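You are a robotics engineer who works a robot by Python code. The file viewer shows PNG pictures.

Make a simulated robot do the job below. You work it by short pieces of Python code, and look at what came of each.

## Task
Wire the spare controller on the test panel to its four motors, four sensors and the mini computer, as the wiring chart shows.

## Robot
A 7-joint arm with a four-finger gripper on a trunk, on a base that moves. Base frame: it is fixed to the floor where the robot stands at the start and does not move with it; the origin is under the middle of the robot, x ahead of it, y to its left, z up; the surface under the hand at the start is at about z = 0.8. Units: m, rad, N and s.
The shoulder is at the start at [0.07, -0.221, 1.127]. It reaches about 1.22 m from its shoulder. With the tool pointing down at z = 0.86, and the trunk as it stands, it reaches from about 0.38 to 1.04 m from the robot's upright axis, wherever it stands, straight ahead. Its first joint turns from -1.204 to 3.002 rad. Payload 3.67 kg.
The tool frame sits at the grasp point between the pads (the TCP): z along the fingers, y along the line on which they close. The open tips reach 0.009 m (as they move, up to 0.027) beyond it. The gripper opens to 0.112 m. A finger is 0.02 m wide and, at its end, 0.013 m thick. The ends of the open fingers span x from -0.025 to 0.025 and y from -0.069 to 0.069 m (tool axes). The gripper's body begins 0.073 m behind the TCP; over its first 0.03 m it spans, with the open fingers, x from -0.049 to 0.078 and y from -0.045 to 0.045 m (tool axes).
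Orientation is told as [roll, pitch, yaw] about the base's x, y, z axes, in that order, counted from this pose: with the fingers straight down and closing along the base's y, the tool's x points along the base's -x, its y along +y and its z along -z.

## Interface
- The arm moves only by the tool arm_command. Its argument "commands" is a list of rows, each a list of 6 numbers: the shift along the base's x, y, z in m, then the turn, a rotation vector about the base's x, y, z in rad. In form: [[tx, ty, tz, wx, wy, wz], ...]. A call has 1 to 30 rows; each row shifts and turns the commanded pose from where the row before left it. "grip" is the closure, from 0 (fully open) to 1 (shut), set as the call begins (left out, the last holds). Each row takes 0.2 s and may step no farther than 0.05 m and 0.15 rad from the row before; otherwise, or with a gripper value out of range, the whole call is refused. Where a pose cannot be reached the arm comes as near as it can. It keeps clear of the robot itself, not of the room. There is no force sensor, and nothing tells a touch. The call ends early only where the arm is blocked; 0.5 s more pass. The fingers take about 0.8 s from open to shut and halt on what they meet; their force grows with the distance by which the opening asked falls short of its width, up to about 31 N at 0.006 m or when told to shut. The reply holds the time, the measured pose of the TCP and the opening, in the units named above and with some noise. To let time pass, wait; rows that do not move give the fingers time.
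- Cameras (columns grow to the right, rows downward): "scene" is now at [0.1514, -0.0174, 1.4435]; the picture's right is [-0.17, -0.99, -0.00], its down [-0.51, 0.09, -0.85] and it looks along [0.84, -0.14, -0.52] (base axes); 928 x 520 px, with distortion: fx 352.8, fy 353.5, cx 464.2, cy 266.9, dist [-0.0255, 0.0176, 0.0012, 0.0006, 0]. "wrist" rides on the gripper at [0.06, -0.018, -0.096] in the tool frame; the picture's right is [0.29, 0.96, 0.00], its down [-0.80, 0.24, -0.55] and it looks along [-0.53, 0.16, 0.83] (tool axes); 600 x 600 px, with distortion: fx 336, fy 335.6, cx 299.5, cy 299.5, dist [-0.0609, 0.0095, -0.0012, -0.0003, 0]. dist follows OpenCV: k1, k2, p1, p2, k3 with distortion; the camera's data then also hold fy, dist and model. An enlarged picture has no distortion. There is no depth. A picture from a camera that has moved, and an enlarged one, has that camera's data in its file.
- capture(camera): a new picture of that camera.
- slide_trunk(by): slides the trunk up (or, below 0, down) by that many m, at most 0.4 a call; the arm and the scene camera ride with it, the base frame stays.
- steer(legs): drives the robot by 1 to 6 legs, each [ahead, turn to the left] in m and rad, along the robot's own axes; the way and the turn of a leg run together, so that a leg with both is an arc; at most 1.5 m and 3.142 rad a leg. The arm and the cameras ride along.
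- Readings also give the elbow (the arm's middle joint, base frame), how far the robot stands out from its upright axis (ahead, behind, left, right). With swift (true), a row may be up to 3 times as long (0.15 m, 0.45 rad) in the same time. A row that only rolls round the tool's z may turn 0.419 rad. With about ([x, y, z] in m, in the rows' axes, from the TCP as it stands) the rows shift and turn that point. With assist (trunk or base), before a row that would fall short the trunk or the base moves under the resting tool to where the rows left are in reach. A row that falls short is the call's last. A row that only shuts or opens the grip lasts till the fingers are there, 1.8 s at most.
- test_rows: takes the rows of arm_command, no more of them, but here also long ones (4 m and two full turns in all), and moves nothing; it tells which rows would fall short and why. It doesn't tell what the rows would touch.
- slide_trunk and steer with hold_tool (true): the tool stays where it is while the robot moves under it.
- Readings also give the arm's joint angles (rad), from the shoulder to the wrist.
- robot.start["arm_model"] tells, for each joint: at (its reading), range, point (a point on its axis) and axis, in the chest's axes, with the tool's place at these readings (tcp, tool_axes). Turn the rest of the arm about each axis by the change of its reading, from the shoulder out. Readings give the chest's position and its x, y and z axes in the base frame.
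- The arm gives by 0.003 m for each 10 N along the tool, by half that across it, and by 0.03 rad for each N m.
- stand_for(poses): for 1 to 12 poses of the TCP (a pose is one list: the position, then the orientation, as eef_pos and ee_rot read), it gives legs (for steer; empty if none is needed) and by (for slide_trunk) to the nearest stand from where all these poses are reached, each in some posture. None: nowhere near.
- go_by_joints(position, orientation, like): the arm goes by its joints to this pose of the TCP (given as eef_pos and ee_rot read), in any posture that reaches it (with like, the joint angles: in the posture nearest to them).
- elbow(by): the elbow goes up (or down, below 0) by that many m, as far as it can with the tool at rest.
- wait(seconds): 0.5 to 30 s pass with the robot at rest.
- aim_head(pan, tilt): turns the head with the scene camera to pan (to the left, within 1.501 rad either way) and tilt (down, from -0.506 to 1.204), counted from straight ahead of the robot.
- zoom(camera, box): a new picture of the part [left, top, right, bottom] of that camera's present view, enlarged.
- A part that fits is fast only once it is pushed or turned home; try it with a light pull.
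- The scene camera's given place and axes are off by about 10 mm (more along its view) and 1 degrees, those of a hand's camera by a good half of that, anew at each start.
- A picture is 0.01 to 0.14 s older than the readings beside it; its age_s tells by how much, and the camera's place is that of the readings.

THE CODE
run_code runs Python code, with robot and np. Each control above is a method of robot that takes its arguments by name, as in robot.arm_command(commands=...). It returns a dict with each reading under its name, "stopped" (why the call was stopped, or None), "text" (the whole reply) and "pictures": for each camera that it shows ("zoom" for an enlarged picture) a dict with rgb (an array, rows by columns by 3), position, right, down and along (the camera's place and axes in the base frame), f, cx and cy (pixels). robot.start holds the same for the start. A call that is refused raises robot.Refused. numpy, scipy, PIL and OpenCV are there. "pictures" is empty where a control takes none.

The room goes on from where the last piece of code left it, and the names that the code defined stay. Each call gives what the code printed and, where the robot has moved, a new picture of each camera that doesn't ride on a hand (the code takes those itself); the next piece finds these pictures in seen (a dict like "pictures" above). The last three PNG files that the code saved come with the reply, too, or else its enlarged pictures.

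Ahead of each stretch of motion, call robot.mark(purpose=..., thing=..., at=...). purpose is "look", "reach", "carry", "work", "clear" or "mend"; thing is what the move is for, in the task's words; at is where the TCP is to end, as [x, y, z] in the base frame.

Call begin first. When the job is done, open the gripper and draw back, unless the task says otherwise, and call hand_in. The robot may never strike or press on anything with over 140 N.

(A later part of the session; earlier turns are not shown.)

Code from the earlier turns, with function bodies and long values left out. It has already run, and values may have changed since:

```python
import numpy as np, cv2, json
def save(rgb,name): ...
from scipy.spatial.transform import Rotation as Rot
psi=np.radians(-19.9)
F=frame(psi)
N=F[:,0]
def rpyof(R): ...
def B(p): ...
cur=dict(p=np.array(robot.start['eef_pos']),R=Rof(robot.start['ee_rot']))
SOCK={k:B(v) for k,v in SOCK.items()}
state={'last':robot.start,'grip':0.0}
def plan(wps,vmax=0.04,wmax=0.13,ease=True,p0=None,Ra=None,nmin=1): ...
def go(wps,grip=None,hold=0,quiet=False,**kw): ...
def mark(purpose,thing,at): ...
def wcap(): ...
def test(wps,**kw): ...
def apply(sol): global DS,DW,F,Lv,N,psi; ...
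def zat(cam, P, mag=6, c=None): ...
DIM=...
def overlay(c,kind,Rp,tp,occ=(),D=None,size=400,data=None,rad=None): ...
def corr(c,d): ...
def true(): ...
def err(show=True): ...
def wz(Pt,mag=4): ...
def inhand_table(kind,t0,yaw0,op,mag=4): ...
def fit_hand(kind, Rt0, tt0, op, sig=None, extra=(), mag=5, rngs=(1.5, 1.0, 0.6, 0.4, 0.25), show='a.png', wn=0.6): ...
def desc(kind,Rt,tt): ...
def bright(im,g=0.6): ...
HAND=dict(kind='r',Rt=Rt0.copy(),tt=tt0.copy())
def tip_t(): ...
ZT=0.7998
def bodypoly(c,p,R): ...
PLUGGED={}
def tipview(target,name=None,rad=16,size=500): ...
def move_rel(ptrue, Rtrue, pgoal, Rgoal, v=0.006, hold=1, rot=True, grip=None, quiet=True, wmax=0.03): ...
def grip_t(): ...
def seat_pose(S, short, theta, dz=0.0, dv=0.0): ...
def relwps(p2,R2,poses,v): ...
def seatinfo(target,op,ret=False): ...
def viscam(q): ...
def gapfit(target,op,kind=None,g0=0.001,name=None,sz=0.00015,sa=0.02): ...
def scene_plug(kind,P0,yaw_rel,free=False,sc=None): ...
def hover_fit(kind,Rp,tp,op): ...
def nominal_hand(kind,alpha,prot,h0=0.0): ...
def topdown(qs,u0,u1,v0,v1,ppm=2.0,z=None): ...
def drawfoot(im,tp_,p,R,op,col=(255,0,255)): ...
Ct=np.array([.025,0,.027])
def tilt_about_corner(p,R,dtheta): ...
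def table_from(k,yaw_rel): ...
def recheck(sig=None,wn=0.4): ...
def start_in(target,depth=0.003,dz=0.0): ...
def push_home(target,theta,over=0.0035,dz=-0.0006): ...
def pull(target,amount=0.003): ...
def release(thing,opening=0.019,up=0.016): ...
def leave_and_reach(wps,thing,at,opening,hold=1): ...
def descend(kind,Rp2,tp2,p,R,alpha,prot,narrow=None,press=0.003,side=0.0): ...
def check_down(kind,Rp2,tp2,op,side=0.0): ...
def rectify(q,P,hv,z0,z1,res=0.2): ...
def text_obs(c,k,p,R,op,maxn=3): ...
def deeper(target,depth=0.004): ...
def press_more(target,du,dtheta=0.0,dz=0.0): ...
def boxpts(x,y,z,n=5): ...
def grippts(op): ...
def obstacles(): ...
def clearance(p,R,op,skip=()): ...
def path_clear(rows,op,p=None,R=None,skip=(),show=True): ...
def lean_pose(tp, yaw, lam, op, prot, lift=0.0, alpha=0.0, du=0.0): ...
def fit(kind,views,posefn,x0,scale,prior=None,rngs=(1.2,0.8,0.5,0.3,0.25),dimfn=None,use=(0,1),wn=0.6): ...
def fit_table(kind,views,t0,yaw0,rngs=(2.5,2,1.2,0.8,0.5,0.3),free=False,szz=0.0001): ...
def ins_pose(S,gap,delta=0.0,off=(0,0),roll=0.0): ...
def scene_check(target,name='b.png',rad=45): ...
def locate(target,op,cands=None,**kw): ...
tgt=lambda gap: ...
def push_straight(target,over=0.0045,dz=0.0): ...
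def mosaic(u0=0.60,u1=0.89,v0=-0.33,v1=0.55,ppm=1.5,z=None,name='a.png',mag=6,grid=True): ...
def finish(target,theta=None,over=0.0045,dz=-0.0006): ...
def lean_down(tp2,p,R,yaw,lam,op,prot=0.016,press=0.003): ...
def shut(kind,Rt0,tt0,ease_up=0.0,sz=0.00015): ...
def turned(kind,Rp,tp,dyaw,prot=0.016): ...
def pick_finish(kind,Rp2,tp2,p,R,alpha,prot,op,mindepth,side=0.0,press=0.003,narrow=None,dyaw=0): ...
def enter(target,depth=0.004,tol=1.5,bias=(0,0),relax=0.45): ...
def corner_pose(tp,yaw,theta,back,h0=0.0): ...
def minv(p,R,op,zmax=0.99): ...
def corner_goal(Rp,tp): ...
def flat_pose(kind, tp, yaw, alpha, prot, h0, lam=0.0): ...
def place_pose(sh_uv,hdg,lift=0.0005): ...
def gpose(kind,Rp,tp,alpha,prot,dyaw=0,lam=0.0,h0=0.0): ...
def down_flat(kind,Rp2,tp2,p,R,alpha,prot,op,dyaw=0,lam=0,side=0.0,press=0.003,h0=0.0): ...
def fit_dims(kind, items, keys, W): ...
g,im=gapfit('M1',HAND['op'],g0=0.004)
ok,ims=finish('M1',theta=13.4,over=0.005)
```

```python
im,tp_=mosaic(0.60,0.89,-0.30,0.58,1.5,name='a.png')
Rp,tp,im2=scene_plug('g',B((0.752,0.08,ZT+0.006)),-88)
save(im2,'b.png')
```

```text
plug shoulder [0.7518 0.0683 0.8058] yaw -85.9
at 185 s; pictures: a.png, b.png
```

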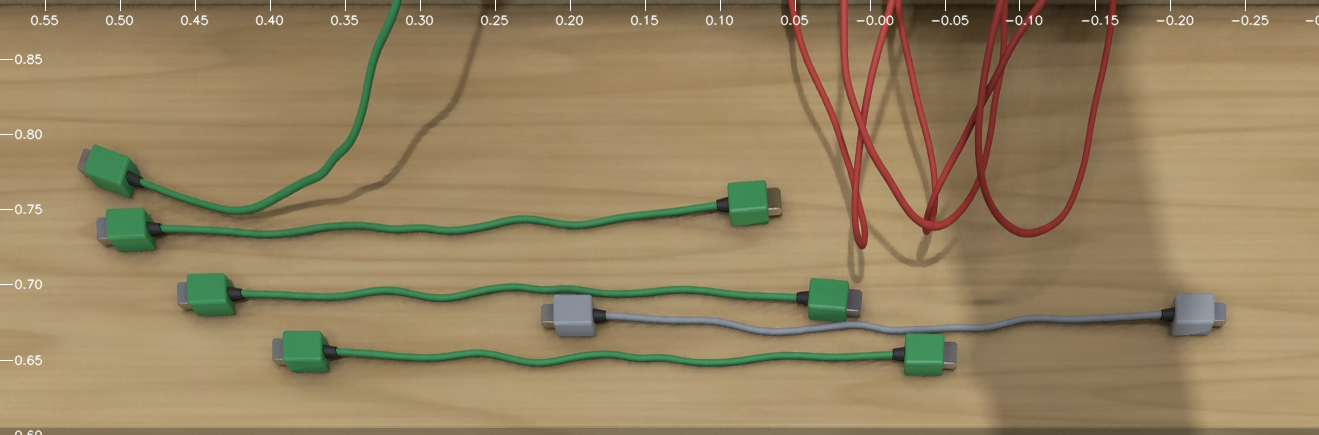

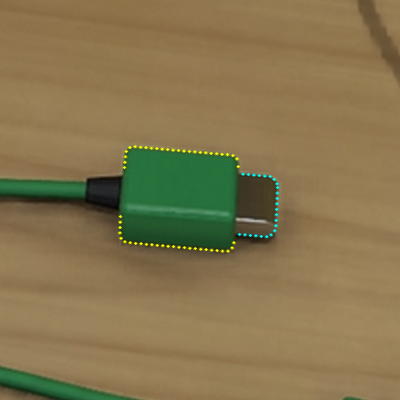

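```python
op=0.028
ph,Rh=gpose('g',Rp,tp,10.3,0.015,0,0,0.007)
print(ph@F, np.degrees(rpyof(Rh)))
def mkR(a,b,s): return Rot.from_rotvec(Rot.from_matrix(b@a.T).as_rotvec()*s).as_matrix()@a
p1=cur['p']-cur['R'][:,2]*0.016-N*0.006
wps=[(p1,cur['R'],0.009),
     (B((0.765,0.195,1.025)),mkR(cur['R'],Rh,0.12),0.025),
     (B((0.745,0.135,0.965)),mkR(cur['R'],Rh,0.62),0.03),
     (ph+np.array([0,0,0.04]),Rh,0.03),(ph,Rh,0.015)]
rows=plan(wps); print(len(rows)); path_clear(rows,op,skip=('plugM1',)); print(test(wps))
```

```text
[0.7486 0.1127 0.8378] [   0.      -10.3    -107.3329]
18
min clearance 7.0 mm bump-Y1 at row 0/18; end 31.6 wrist-Y1
every row is in reach
at 185 s; pictures: scene
```

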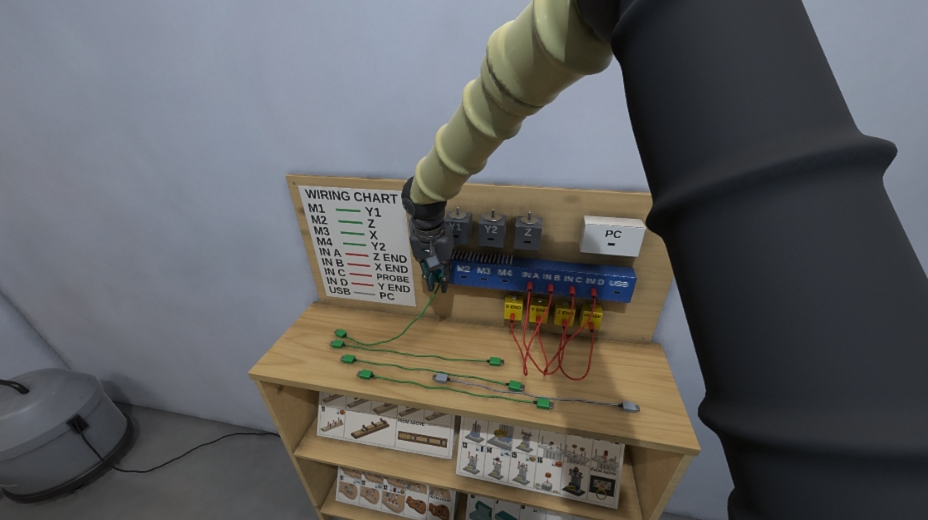

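```python
mark('clear','green plug in M1',p1)
leave_and_reach(wps,'second green cable\'s plug',ph-np.array([0,0,0.007]),op)
Rp2,tp2,p,R,im=hover_fit('g',Rp,tp,op)
w=wcap()
save(np.hstack([cv2.resize(w['rgb'],(400,400)),im]),'e.png')
```

```text
t=189.8 uvz=[0.7488 0.1141 0.8382] err_mm=[0.2252 1.4305 0.365 ] rot_err_deg=[-0.0132 -0.0009 -0.1539] open=0.028 stopped=None
hover: shift vs scene [ 0.2  0.3 -0.2] alpha 10.41 side 0.71 roll 0.00 prot 16.87 depth -10.38 shoulder [-39.71   0.64  40.26] tip [-48.66   0.76  41.9 ]
at 190 s; pictures: scene, e.png
```

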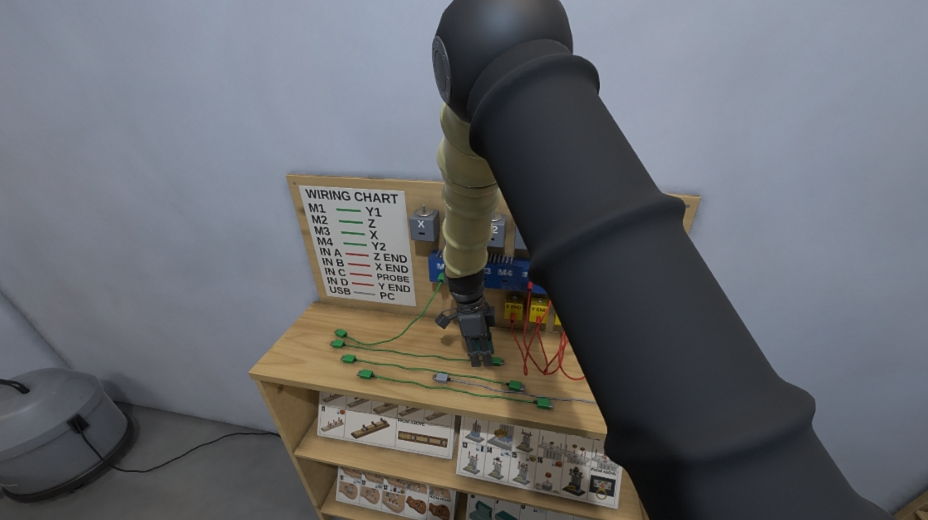

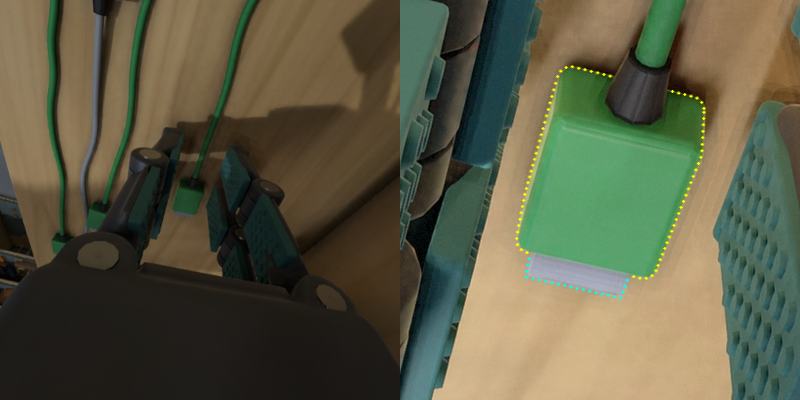

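```python
Rt0,tt0,im1=down_flat('g',Rp2,tp2,p,R,10.3,0.0147,op)
dep=(tt0-np.array([-.025,0,.027]))@Rt0[:,2]; print(dep)
ims=[im1]
if dep>-0.0052:
    Rn,tn=nominal_hand('g',np.degrees(np.arctan2(Rt0[2,0],-Rt0[0,0])),(tt0-np.array([-.025,0,.027]))@Rt0[:,0],0.0008)
    print('nominal',desc('g',Rn,tn))
    ims.append(shut('g',Rn,tn))
save(np.hstack(ims),'e.png')
```

```text
hover: shift vs scene [ 0.3 -1.8  0.2] alpha 10.17 side 0.53 roll 0.05 prot 16.24 depth -5.18 shoulder [-40.06   0.59  34.96] tip [-49.02   0.68  36.57]
corner height 2.3 z err 5.3
free alpha 9.72 side 0.48 roll -0.37 prot 17.02 depth -6.14 shoulder [-40.73   0.87  35.92] tip [-49.7    0.94  37.46] sd z 0.36
-0.0061417455624592455
at 191 s; pictures: scene, e.png
```

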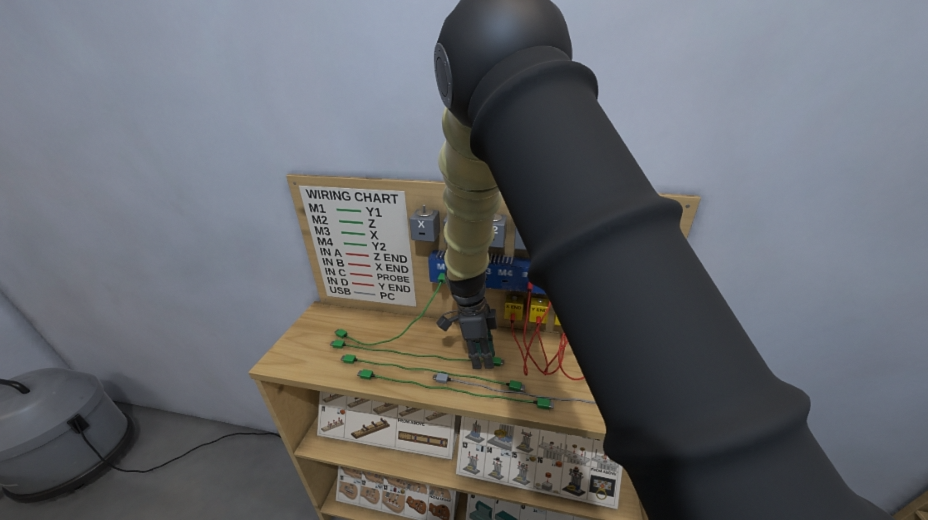

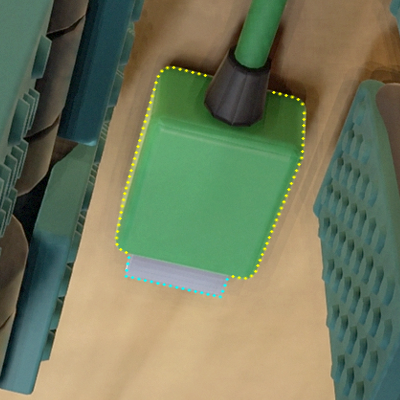

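```python
w=wcap()
z=robot.zoom(camera='wrist',box=[170,140,430,400])['pictures']['zoom']['rgb']
q=zat('scene',B((0.75,0.11,0.81)),6)
save(np.hstack([cv2.resize(bright(z,0.7),(600,600)),cv2.resize(bright(q['rgb'],0.7),(1070,600))]),'e.png')
print(state['last']['eef_pos'],cur['p'],state['last']['ee_rot'],rpyof(cur['R']))
```

```text
[0.739, -0.1686, 0.8313] [ 0.7375 -0.1705  0.8278] [0.001, -0.177, -1.876] [ 0.     -0.1798 -1.8733]
at 191 s; pictures: e.png
```

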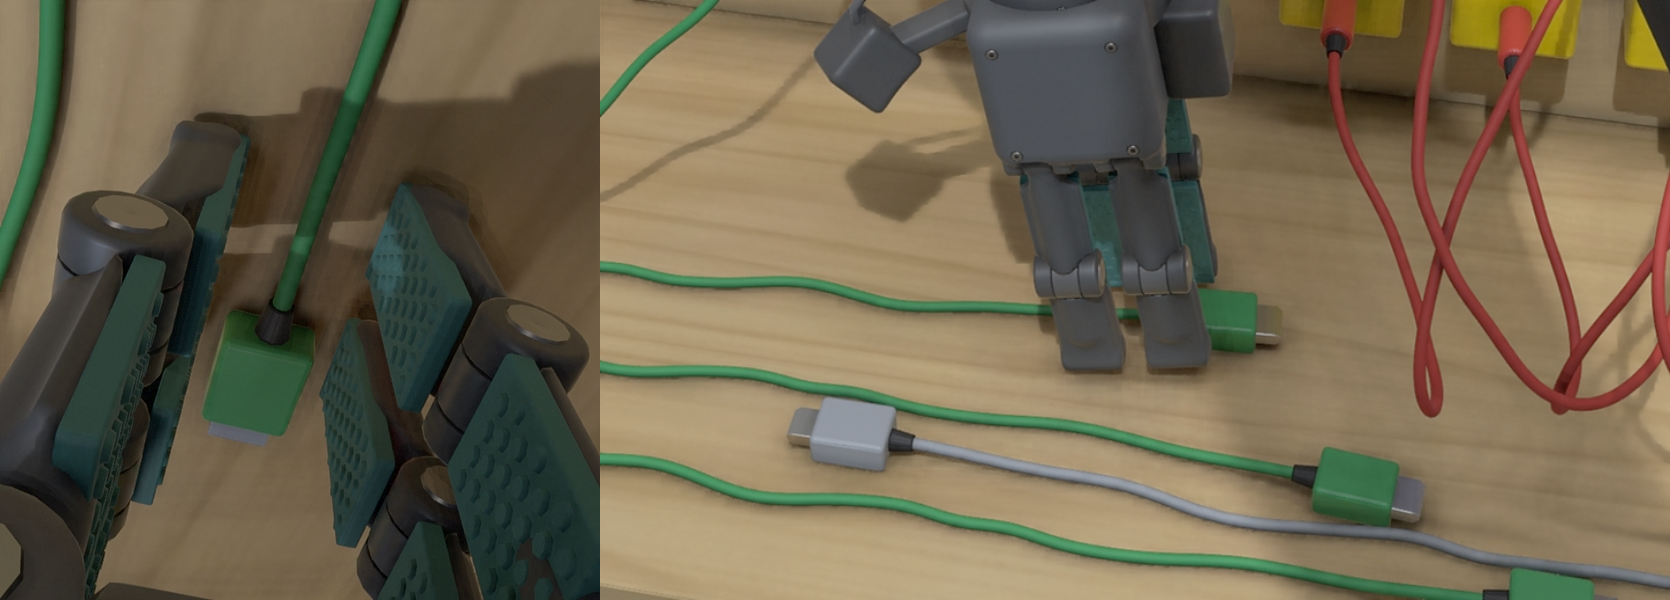

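```python
for i in range(4):
    Rp3,tp3,p,R,im1=hover_fit('g',Rp2,tp2,op); print('corner',round(((p+R@Ct)[2]-ZT)*1000,1), p@F)
    Rt,tt,x,sd,info=fit_hand('g',R.T@Rp3,R.T@(tp3-p),op,sig=[.005,.003,.003,.004,.004,.05],mag=6,rngs=(0.8,0.5,0.3,0.25)); print('free',desc('g',Rt,tt),'sd z',round(sd[2]*1000,2))
```

```text
hover: shift vs scene [ 0.3 -1.8  0.2] alpha 10.17 side 0.50 roll 0.06 prot 16.23 depth -5.17 shoulder [-40.06   0.58  34.95] tip [-49.02   0.66  36.56]
corner 2.3 [0.7486 0.1123 0.8331]
free alpha 9.72 side 0.48 roll -0.42 prot 17.02 depth -6.15 shoulder [-40.73   0.87  35.92] tip [-49.7    0.94  37.46] sd z 0.36
hover: shift vs scene [ 0.3 -1.8  0.2] alpha 10.17 side 0.52 roll 0.05 prot 16.24 depth -5.17 shoulder [-40.07   0.58  34.96] tip [-49.03   0.67  36.56]
corner 2.3 [0.7486 0.1123 0.8331]
free alpha 9.75 side 0.46 roll -0.39 prot 16.97 depth -6.08 shoulder [-40.69   0.86  35.86] tip [-49.66   0.93  37.41] sd z 0.36
hover: shift vs scene [ 0.3 -1.8  0.2] alpha 10.17 side 0.52 roll 0.05 prot 16.24 depth -5.18 shoulder [-40.07   0.59  34.96] tip [-49.03   0.67  36.57]
corner 2.3 [0.7486 0.1123 0.8331]
free alpha 9.76 side 0.44 roll -0.39 prot 16.98 depth -6.09 shoulder [-40.7    0.86  35.88] tip [-49.67   0.93  37.42] sd z 0.36
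hover: shift vs scene [ 0.2 -1.7  0.2] alpha 10.17 side 0.50 roll 0.05 prot 16.22 depth -5.16 shoulder [-40.05   0.57  34.94] tip [-49.01   0.65  36.55]
corner 2.3 [0.7486 0.1123 0.8331]
free alpha 9.73 side 0.47 roll -0.38 prot 16.99 depth -6.12 shoulder [-40.71   0.86  35.89] tip [-49.68   0.94  37.43] sd z 0.36
at 191 s; pictures: 1160_zoom.png, 1162_zoom.png, 1164_zoom.png
```

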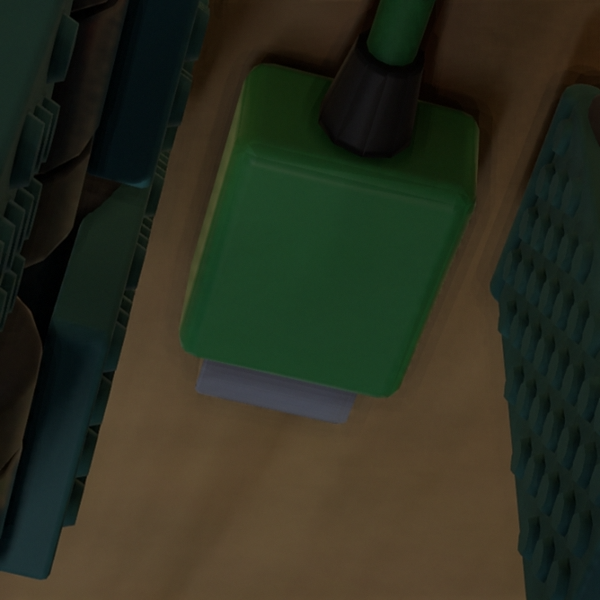

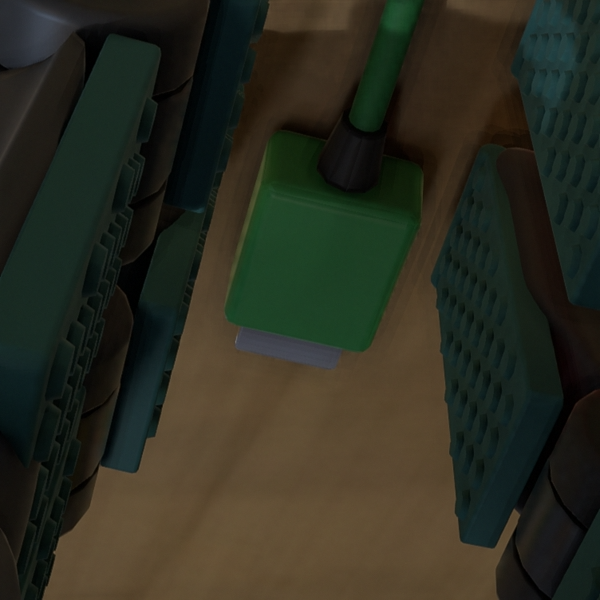

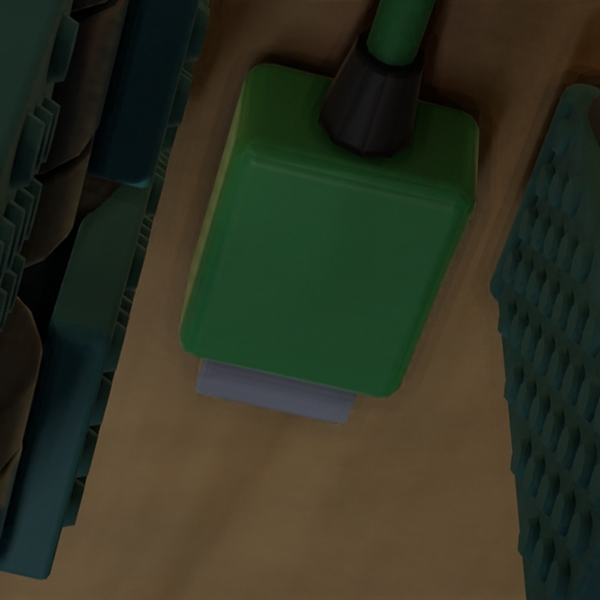

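```python
z1=robot.zoom(camera='wrist',box=[225,160,325,260])['pictures']['zoom']['rgb']
z2=robot.zoom(camera='wrist',box=[310,180,410,280])['pictures']['zoom']['rgb']
save(np.hstack([bright(z1,0.55),bright(z2,0.55)]),'e.png')
print(state['last'])
```

```text
{'stopped': None, 'text': "t: 190.7\neef_pos: [0.739, -0.1686, 0.8313]\nee_rot: [0.001, -0.177, -1.876]\nopening: 0.028\njoint angles: [2.306, -0.195, 0.0, 1.768, -0.051, -0.604, 2.059]\nelbow: [0.4761, -0.1192, 1.4436]\njoints allow a turn about the tool's z of: [0.524, -5.934]\ntrunk travel left (down, up): [-0.575, 0.265]\nrobot x, y, heading: [-0.0018, 0.0016, -0.001]\nstands out: [0.813, 0.28, 0.3, 0.3]\nchest position: [-0.0003, 0.0001, 1.1274]\nchest axes: [[1.0, 0.0002, 0.0003], [-0.0002, 1.0, -0.0001], [-0.0003, 0.0001, 1.0]]\nhead pan, tilt: [-0.168, 0.548]", 't': 190.7, 'eef_pos': [0.739, -0.1686, 0.8313], 'ee_rot': [0.001, -0.177, -1.876], 'opening': 0.028, 'joint angles': [2.306, -0.195, 0.0, 1.768, -0.051, -0.604, 2.059], 'elbow': [0.4761, -0.1192, 1.4436], "joints allow a turn about the tool's z of": [0.524, -5.934], 'trunk travel left (down, up)': [-0.575, 0.265], 'robot x, y, heading': [-0.0018, 0.0016, -0.001], 'stands out': [0.813, 0.28, 0.3, 0.3], 'chest position': [-0.0003, 0.0001, 1.1274], 'chest axes': [[1.0, 0.0002, 0.0003], [-0.0002, 1.0, -0.0001], [-0.0003, 0.0001, 1.0]], 'head pan, tilt': [-0.168, 0.548], 'pictures': {}}
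at 191 s; pictures: e.png
```

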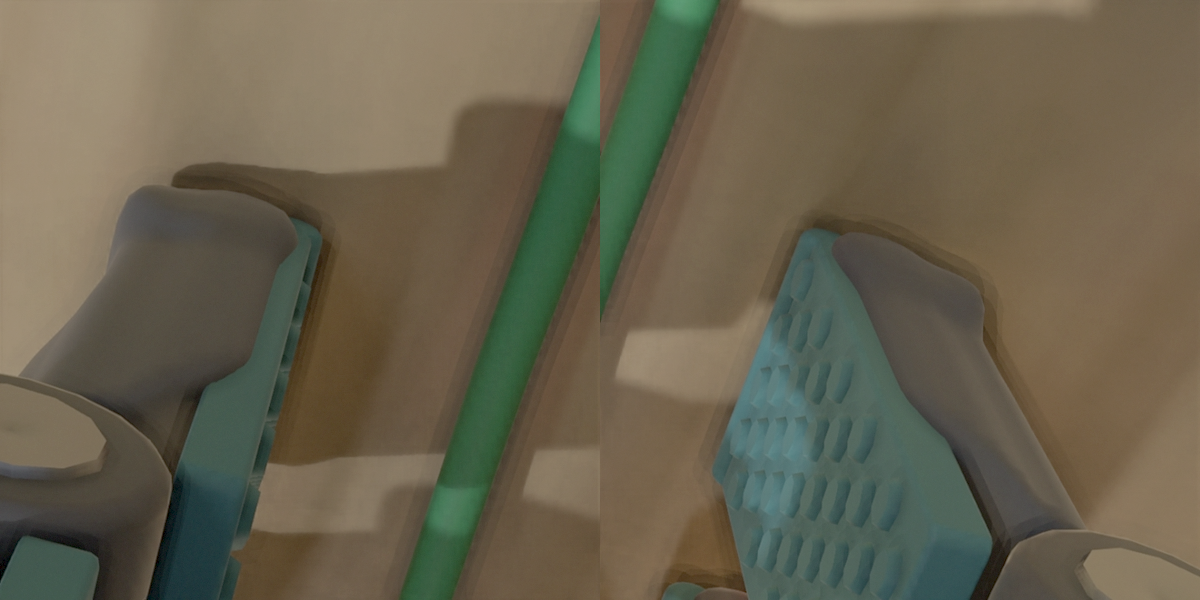

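```python
dv=Rp2[:,0]
go([(cur['p']+dv*0.0015+np.array([0,0,-0.002]),cur['R'],0.004)],hold=1,ease=False)
Rp3,tp3,p,R,im1=hover_fit('g',Rp2,tp2,op); print('corner',round(((p+R@Ct)[2]-ZT)*1000,1), p@F)
Rt,tt,x,sd,info=fit_hand('g',R.T@Rp3,R.T@(tp3-p),op,sig=[.005,.003,.003,.004,.004,.05],mag=6,rngs=(0.8,0.5,0.3,0.25)); print('free',desc('g',Rt,tt),'sd z',round(sd[2]*1000,2))
z1=robot.zoom(camera='wrist',box=[225,160,325,260])['pictures']['zoom']['rgb']
save(np.hstack([bright(z1,0.55),cv2.resize(im1,(600,600))]),'e.png')
```

```text
t=191.2 uvz=[0.7496 0.1128 0.8311] err_mm=[0.591  3.7415 5.2677] rot_err_deg=[ 0.3298  0.0228 -0.2685] open=0.028 stopped=None
hover: shift vs scene [-1.2 -0.1  0. ] alpha 9.98 side 0.61 roll 0.03 prot 14.93 depth -3.45 shoulder [-39.11   0.26  32.98] tip [-48.07   0.36  34.56]
corner 0.7 [0.7476 0.1126 0.8314]
free alpha 10.23 side 0.52 roll 0.23 prot 15.76 depth -4.33 shoulder [-39.74   0.47  34.07] tip [-48.69   0.55  35.68] sd z 0.29
at 191 s; pictures: scene, e.png
```

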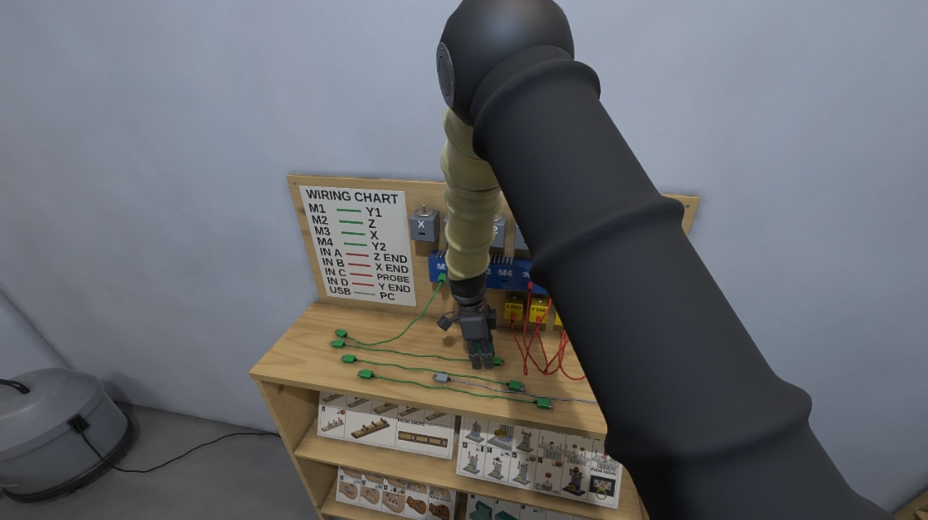

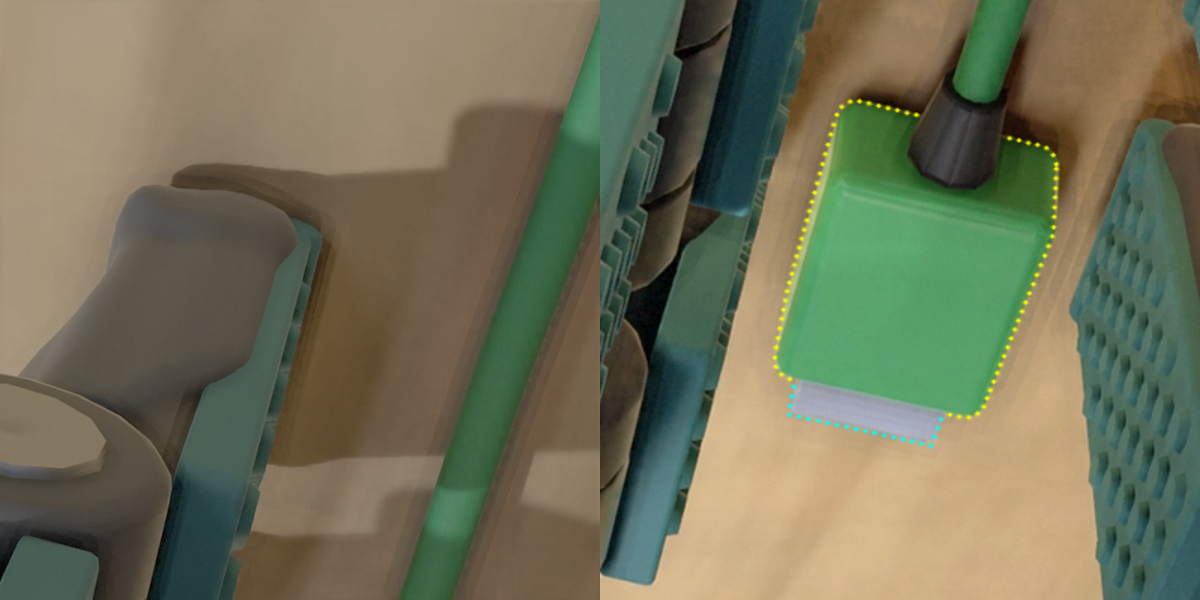

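```python
Rn,tn=nominal_hand('g',10.1,0.0152,0.0008); print('nominal',desc('g',Rn,tn))
im=shut('g',Rn,tn,ease_up=0.002)
save(im,'e.png')
S=SOCK['M2']
pi_,Ri=ins_pose(S,0.008,2.2); print(pi_@F,np.degrees(rpyof(Ri)),np.degrees(psi))
print(clearance(*seat_pose(S,0,13.4),0.0197))
```

```text
nominal alpha 10.10 side 0.00 roll 0.00 prot 15.20 depth -3.59 shoulder [-39.33   0.    33.2 ] tip [-48.29   0.    34.8 ]
t=192.0 uvz=[0.7497 0.1103 0.8307] err_mm=[0.686  1.3082 2.8677] rot_err_deg=[ 0.4595 -0.1947 -0.2857] open=0.02 stopped=None
held: alpha 10.43 side 0.56 roll -0.10 prot 14.76 depth -3.62 shoulder [-38.86  -0.26  33.23] tip [-47.81  -0.17  34.88]
[0.7811 0.1766 1.0047] [ -0.0776 -12.6266 -21.9613] -21.414844436692487
(np.float64(0.0030647311146267953), 'bump', 'Y1')
at 192 s; pictures: scene, e.png
```

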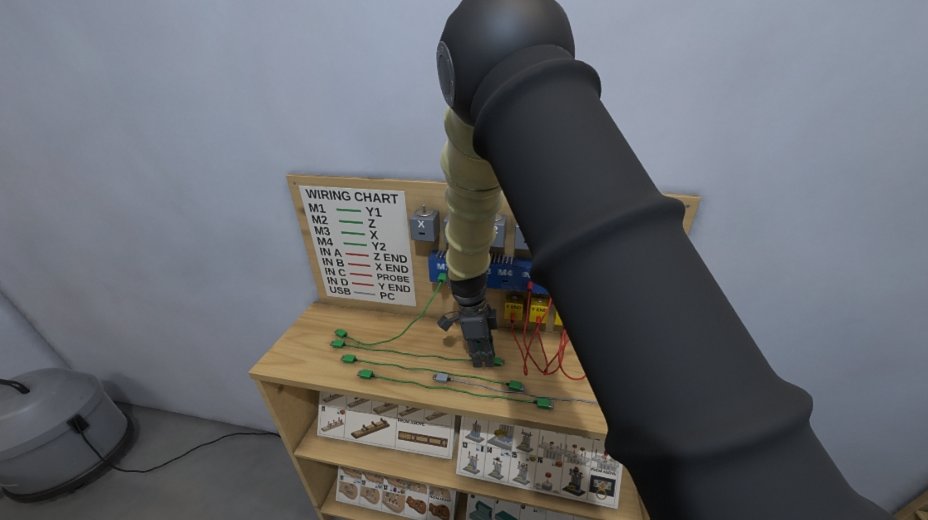

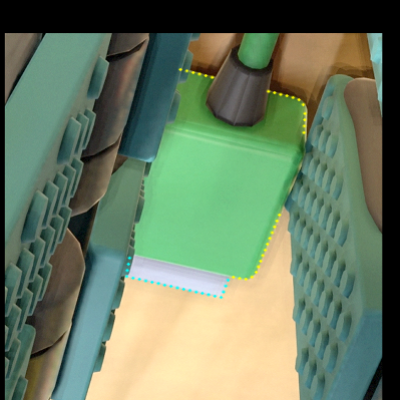

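```python
def carry_wps(S,delta,mid_uv=None,gap=0.008,lift=0.03):
    pi_,Ri=ins_pose(S,gap,delta); pa=pi_-N*0.022
    p0=cur['p']; R0=cur['R']; a=p0@F; b=pa@F
    m=0.5*(a+b)
    if mid_uv is not None: m[:2]=mid_uv
    m[2]=a[2]+0.62*(b[2]-a[2])
    return [(p0+np.array([0,0,lift]),mkR(R0,Ri,0.04),0.018),(B(m),mkR(R0,Ri,0.6),0.03),(pa,Ri,0.025),(pi_,Ri,0.01)],pi_
wps,pi_=carry_wps(S,2.2,(0.735,0.145))
rows=plan(wps); print(len(rows)); path_clear(rows,0.02); print(test(wps))
mark('carry','second green plug to M2',pi_)
go(wps,hold=1)
Rt,tt=recheck()
locate('M2',HAND['op'])
save(cv2.resize(tipview('M2'),(500,500)),'e.png')
```

```text
16
min clearance 15.5 mm fingers-plugM1 at row 13/16; end 16.6 fingers-plugM1
every row is in reach
t=195.7 uvz=[0.781  0.1787 1.0064] err_mm=[-0.1681  2.0846  1.6535] rot_err_deg=[ 0.1324  0.0774 -0.0681] open=0.02 stopped=None
recheck: tip moved [-1.17 -0.49 -0.27] alpha 6.29 side -1.27 roll 1.93 prot 15.58 depth -4.94 shoulder [-39.94  -0.46  33.61] tip [-48.98  -0.66  34.61]
locate M2: used m2 m2 m2 M2 m3 m3 m3 m4 m4 m4 (max res 22.1) | tip rel [-8.4  2.   1.5] up/left/roll [2.22 0.01 0.16] | vs cmd [-0.41  1.92  1.49]
at 196 s; pictures: scene, e.png
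```

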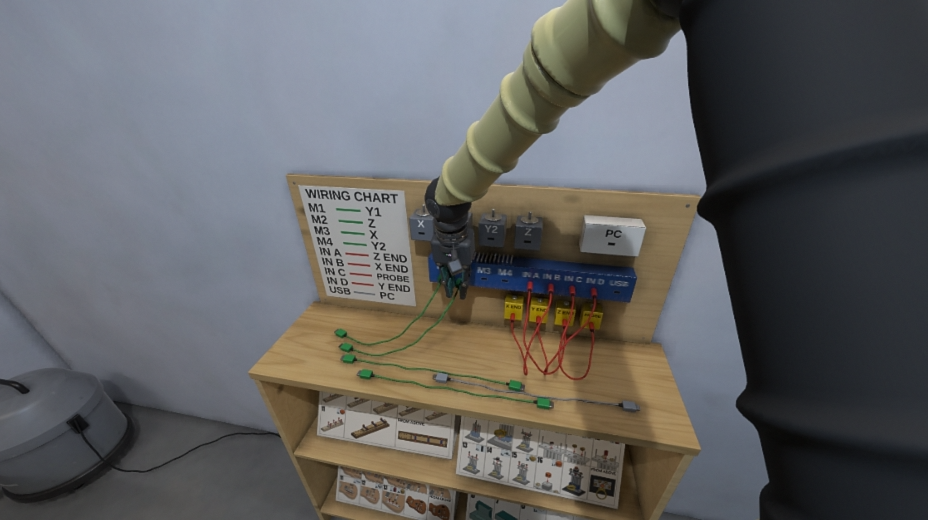

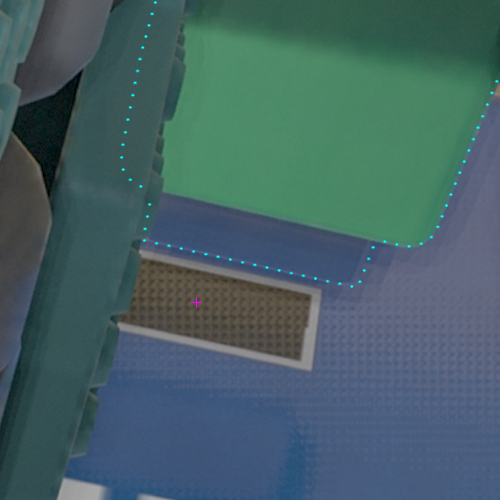

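```python
ims=[]
for sig in ([1e-6]*6,[.0006,.0003,.0003,.015,.03,.015],[.0004,.0003,.0003,.01,.012,.01]):
    Rt,tt,x,sd,info=fit_hand('g',HAND['Rt'],HAND['tt'],HAND['op'],sig=sig,mag=6,wn=0.4)
    q,occ,Rw,tw,p,R=info; print(desc('g',Rt,tt)); ims.append(overlay(dict(q,rgb=bright(q['rgb'],.6)),'g',Rw,tw,occ,size=600))
save(np.hstack(ims),'e.png')
```

```text
alpha 10.43 side 0.56 roll -0.10 prot 14.76 depth -3.62 shoulder [-38.86  -0.26  33.23] tip [-47.81  -0.17  34.88]
alpha 6.31 side -1.25 roll 1.90 prot 15.57 depth -4.92 shoulder [-39.93  -0.46  33.6 ] tip [-48.98  -0.66  34.6 ]
alpha 7.23 side -0.82 roll 1.23 prot 15.10 depth -4.17 shoulder [-39.45  -0.51  33.03] tip [-48.48  -0.65  34.18]
at 196 s; pictures: e.png
```

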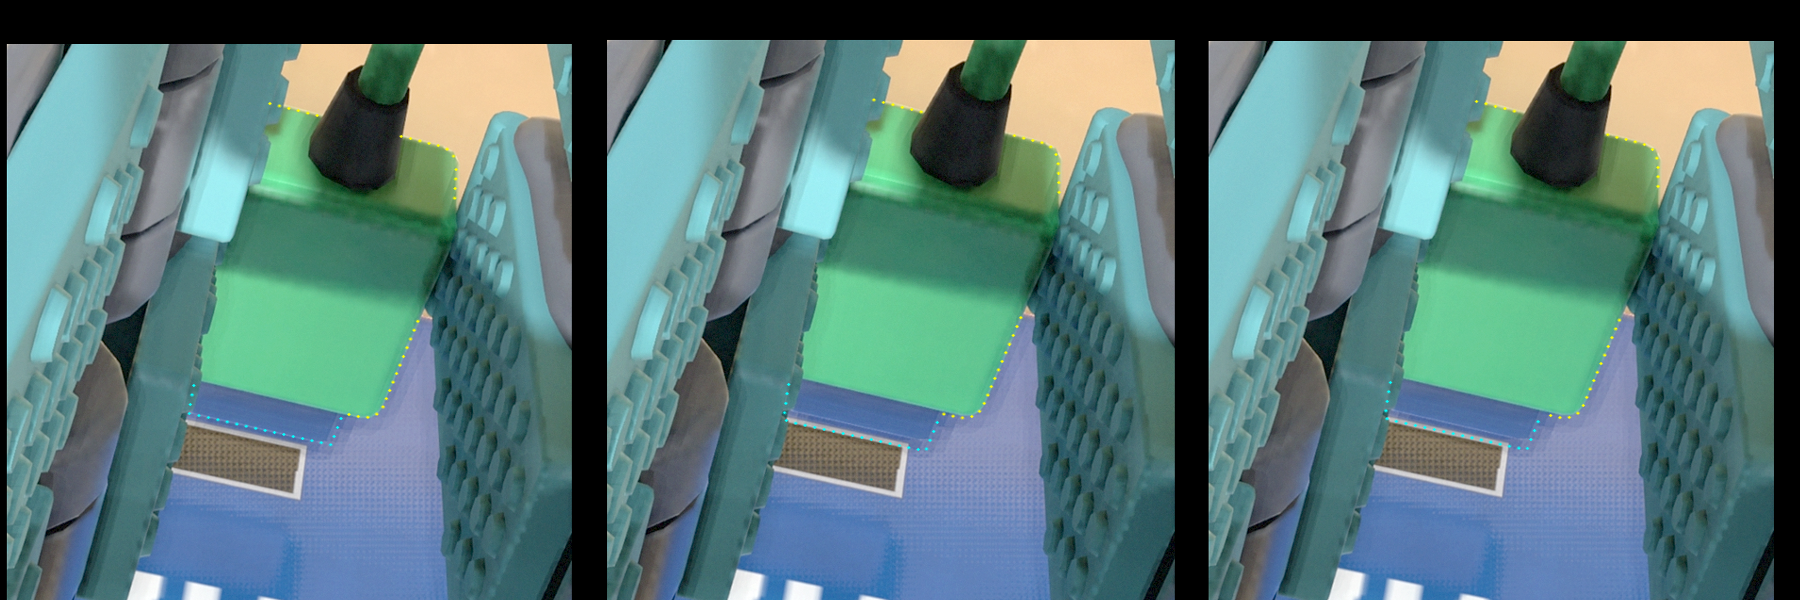

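```python
mark('work','green plug into M2',cur['p']+N*0.022)
ok,im=enter('M2',0.005)
print(ok, state['last']['opening'])
g,im2=gapfit('M2',HAND['op'],g0=0.006)
save(np.hstack([im,im2]),'e.png')
```

```text
locate M2: used m2 m2 m2 M2 m3 m3 m3 m4 m4 m4 M4 (max res 2.0) | tip rel [-3.02  0.28 -0.32] up/left/roll [2.11 0.08 0.2 ] | vs cmd [-0.38  1.44  1.  ]
locate M2: used m2 m2 m2 m3 m3 m3 m4 m4 m4 (max res 0.5) | tip rel [ 2.83 -0.03  0.62] up/left/roll [ 1.89 -0.03  0.1 ] | vs cmd [-2.47  1.55  1.83]
False 0.02
gap M2: 6.39 mm  v,z [-0.1   0.02] rot [ 0.2 -0.6 -0.4] sd 0.28 | hand: alpha 11.70 side 0.17 roll -0.21 prot 14.71 depth -3.59 shoulder [-38.68  -0.34  33.5 ] tip [-47.59  -0.31  35.35]
at 197 s; pictures: scene, e.png
```

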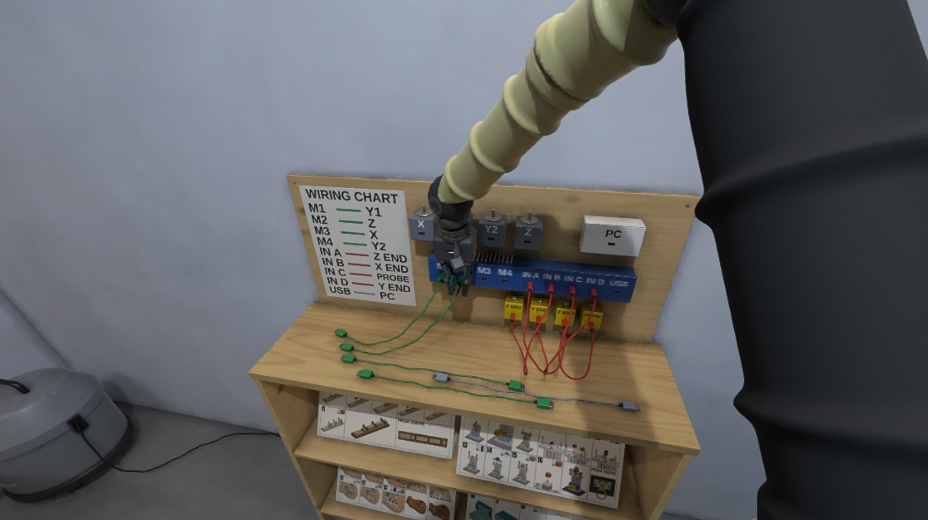

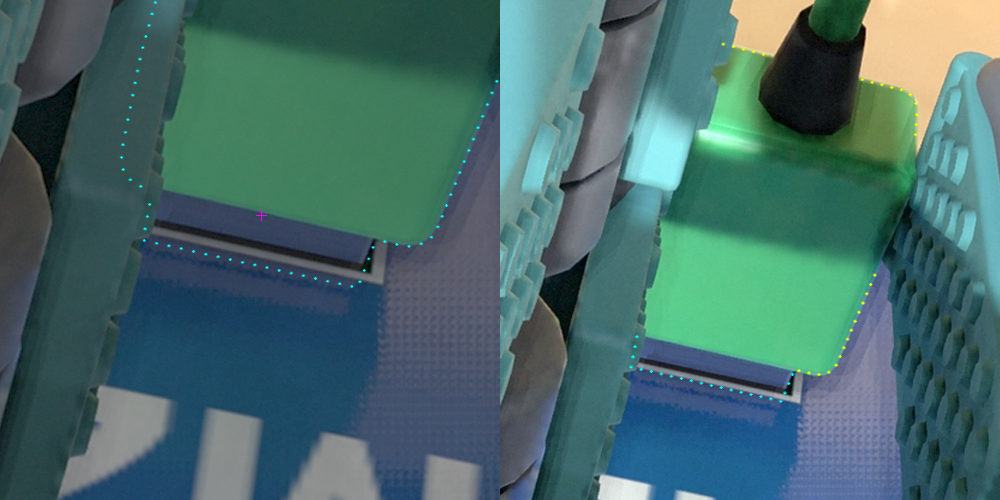

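```python
ok,ims=finish('M2',theta=13.5,over=0.005,dz=-0.0013)
print(ok,state['last']['opening'])
save(np.hstack(ims),'e.png')
```

```text
t=198.7 uvz=[0.7995 0.1755 1.0054] err_mm=[-5.8046  0.7625  3.0423] rot_err_deg=[-0.0714  0.7992  0.0901] open=0.02 stopped=None
locate M2: used m2 m2 m2 m3 m3 m3 m4 m4 m4 (max res 0.4) | tip rel [ 8.75 -0.06  1.4 ] up/left/roll [ 2.47  0.56 -0.07] | vs cmd [-7.54  1.27  3.53]
gap M2: 0.31 mm  v,z [-0.04  0.02] rot [ 0.  -0.7  0.3] sd 0.28 | hand: alpha 12.20 side 0.33 roll -0.17 prot 14.88 depth -4.15 shoulder [-38.67  -0.14  34.2 ] tip [-47.57  -0.09  36.13]
t=200.0 uvz=[0.7981 0.174  1.0042] err_mm=[ 3.2909 -0.7691  1.8423] rot_err_deg=[ 0.1528 -0.633  -0.0268] open=0.02 stopped=None
locate M2: used m2 m2 m2 m3 m3 m3 m4 m4 m4 (max res 0.5) | tip rel [ 8.73 -0.12  1.52] up/left/roll [3.96 0.56 0.1 ] | vs cmd [2.4  1.13 2.23]
gap M2: 0.73 mm  v,z [-0.1   0.02] rot [ 0.3 -1.1  0.6] sd 0.30 | hand: alpha 13.24 side 0.57 roll -0.27 prot 14.52 depth -3.75 shoulder [-38.28  -0.16  33.98] tip [-47.14  -0.07  36.06]
False 0.02
at 200 s; pictures: scene, e.png
```

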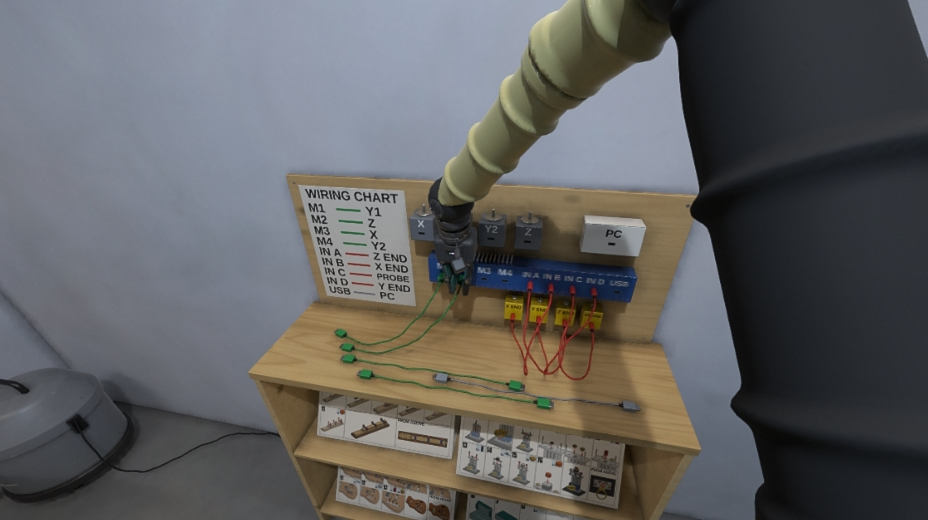

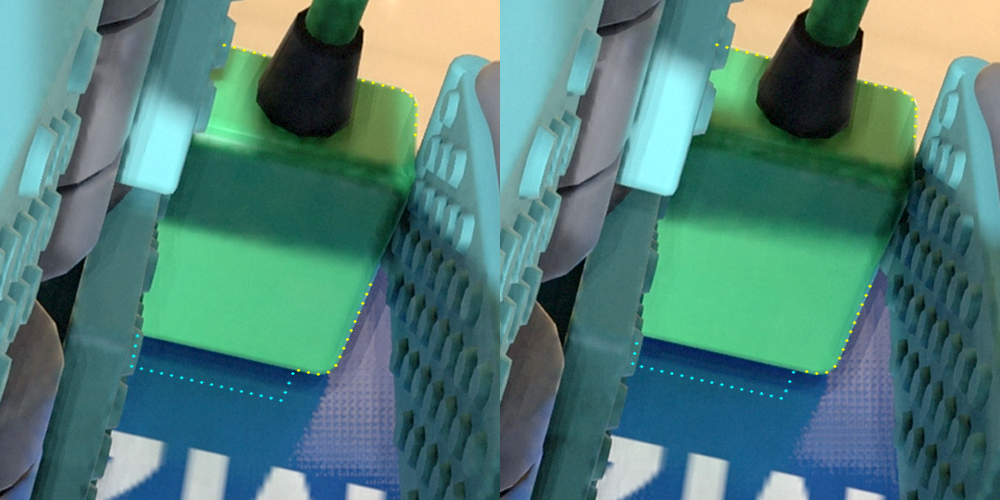

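```python
PLUGGED['M2']='g2R'
im,tp_=mosaic(0.60,0.89,-0.30,0.58,1.5,name='a.png')
Rp,tp,im2=scene_plug('u',B((0.68,-0.213,ZT+0.005)),-90)
save(im2,'b.png')
H0=dict(HAND)
for al in (4,6,8):
    Rt,tt=nominal_hand('u',al,0.0147,0.0008); HAND.update(kind='u',Rt=Rt,tt=tt)
    print(al,desc('u',Rt,tt),[ (th,np.round(clearance(*seat_pose(SOCK['USB'],0,th),0.02)[0]*1000,1),clearance(*seat_pose(SOCK['USB'],0,th),0.02)[1:]) for th in (al,al+2)])
HAND.update(H0)
```

```text
plug shoulder [ 0.6781 -0.2267  0.8048] yaw -92.1
4 alpha 4.00 side 0.00 roll 0.00 prot 14.70 depth 0.71 shoulder [-39.71   0.    27.31] tip [-48.69   0.    27.94] [(4, np.float64(-4.4), ('bump', 'PC')), (6, np.float64(-0.5), ('bump', 'PC'))]
6 alpha 6.00 side 0.00 roll 0.00 prot 14.70 depth -1.03 shoulder [-39.51   0.    29.56] tip [-48.46   0.    30.5 ] [(6, np.float64(-0.5), ('bump', 'PC')), (8, np.float64(3.6), ('bump', 'PC'))]
8 alpha 8.00 side 0.00 roll 0.00 prot 14.70 depth -2.76 shoulder [-39.17   0.    31.78] tip [-48.09   0.    33.03] [(8, np.float64(3.5), ('bump', 'PC')), (10, np.float64(7.6), ('bump', 'PC'))]
at 200 s; pictures: a.png, b.png
```

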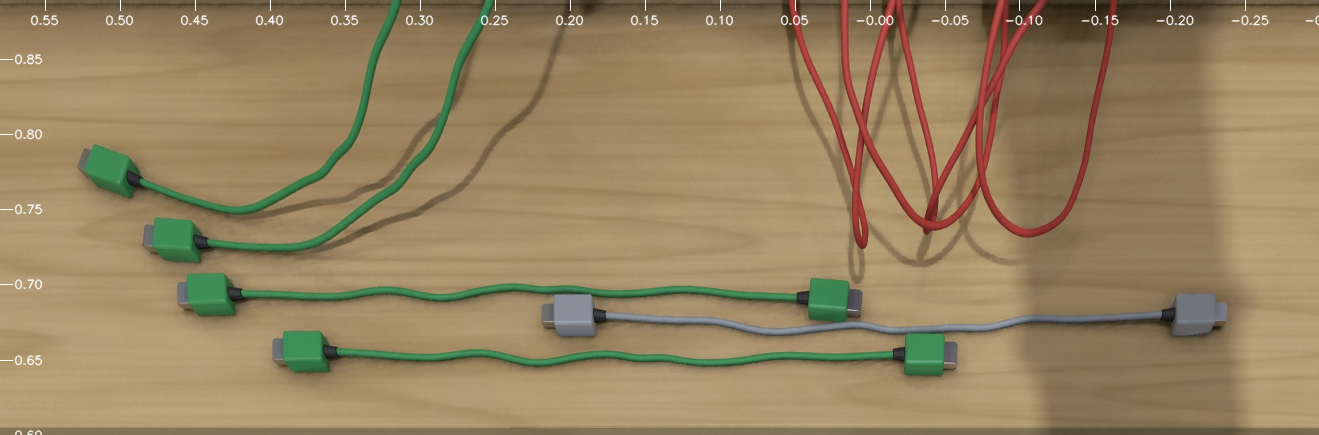

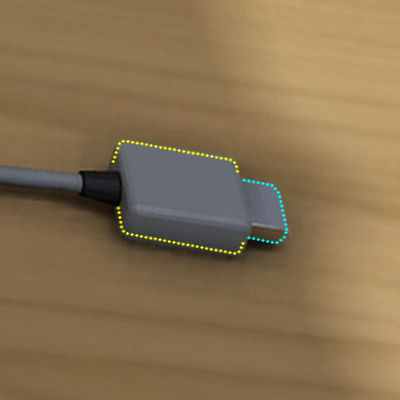

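```python
DIM['u']=dict(DIM['g'],w=0.012)
Rp,tp,im2=scene_plug('u',B((0.679,-0.214,ZT+0.006)),-92)
RpL,tpL,im3=scene_plug('u',B((0.677,0.196,ZT+0.006)),90)
items=[(corr(zat('scene',tp,6),DS),(),Rp,tp),(corr(zat('scene',tpL,6),DS),(),RpL,tpL)]
Dn,ims=fit_dims('u',items,['L','H','l','w'],0.0197)
save(np.hstack(ims),'b.png')
```

```text
plug shoulder [ 0.6774 -0.2264  0.8058] yaw -89.8
plug shoulder [0.6769 0.2089 0.8058] yaw 89.7
{'L': np.float64(25.14), 'W': 19.7, 'H': np.float64(10.58), 'rr': 1.8, 'l': np.float64(8.71), 'w': np.float64(11.99), 'h': 4.5, 'ch': 1.3, 'c2': 1.2} [[-10.4  10.6  16.  -13.7]
 [-15.6   1.   17.   53.5]]
at 200 s; pictures: b.png
```

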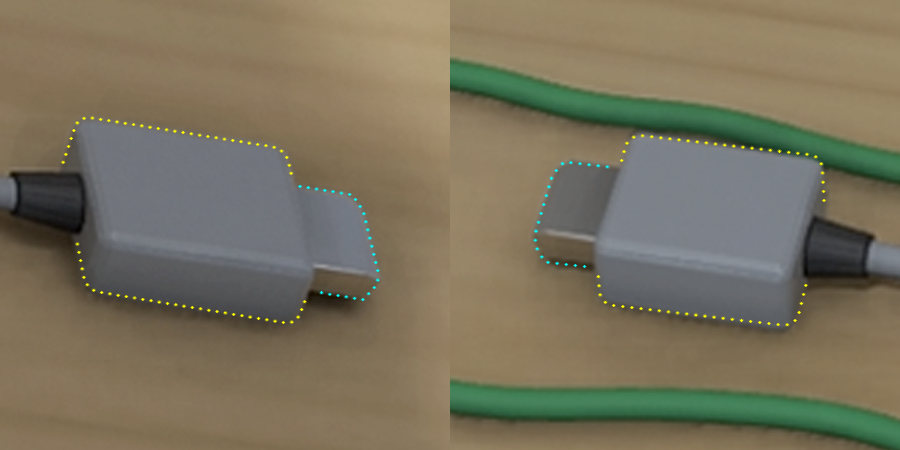

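```python
op=0.028
ph,Rh=gpose('u',Rp,tp,7.5,0.015,0,0,0.007)
p1=cur['p']-cur['R'][:,2]*0.016-N*0.006
wps=[(p1,cur['R'],0.009),
     (B((0.745,0.13,1.04)),mkR(cur['R'],Rh,0.1),0.03),
     (B((0.675,-0.09,1.0)),mkR(cur['R'],Rh,0.7),0.045),
     (ph+np.array([0,0,0.05])-N*0.006,Rh,0.035),(ph,Rh,0.016)]
rows=plan(wps); print(len(rows)); c_=path_clear(rows,op,skip=('plugM2',)); t_=test(wps); print(t_)
if c_>0.003 and 'every' in t_:
    mark('clear','green plug in M2',p1)
    leave_and_reach(wps,'grey cable\'s right plug',ph-np.array([0,0,0.007]),op)
    Rp2,tp2,p,R,im=hover_fit('u',Rp,tp,op)
    w=wcap()
    save(np.hstack([cv2.resize(bright(w['rgb'],0.7),(600,600)),cv2.resize(im,(600,600))]),'e.png')
```

```text
20
min clearance 7.5 mm bump-Y1 at row 0/20; end 76.4 body-plugD
every row is in reach
t=205.0 uvz=[ 0.677  -0.1834  0.8358] err_mm=[-0.2436 -0.2545 -1.0322] rot_err_deg=[-0.1776 -0.0007 -0.0131] open=0.0282 stopped=None
hover: shift vs scene [0.1 0.3 0.1] alpha 7.71 side -0.31 roll -0.09 prot 13.76 depth -7.12 shoulder [-37.68   1.15  35.9 ] tip [-46.7    1.1   37.12]
at 205 s; pictures: scene, e.png
```

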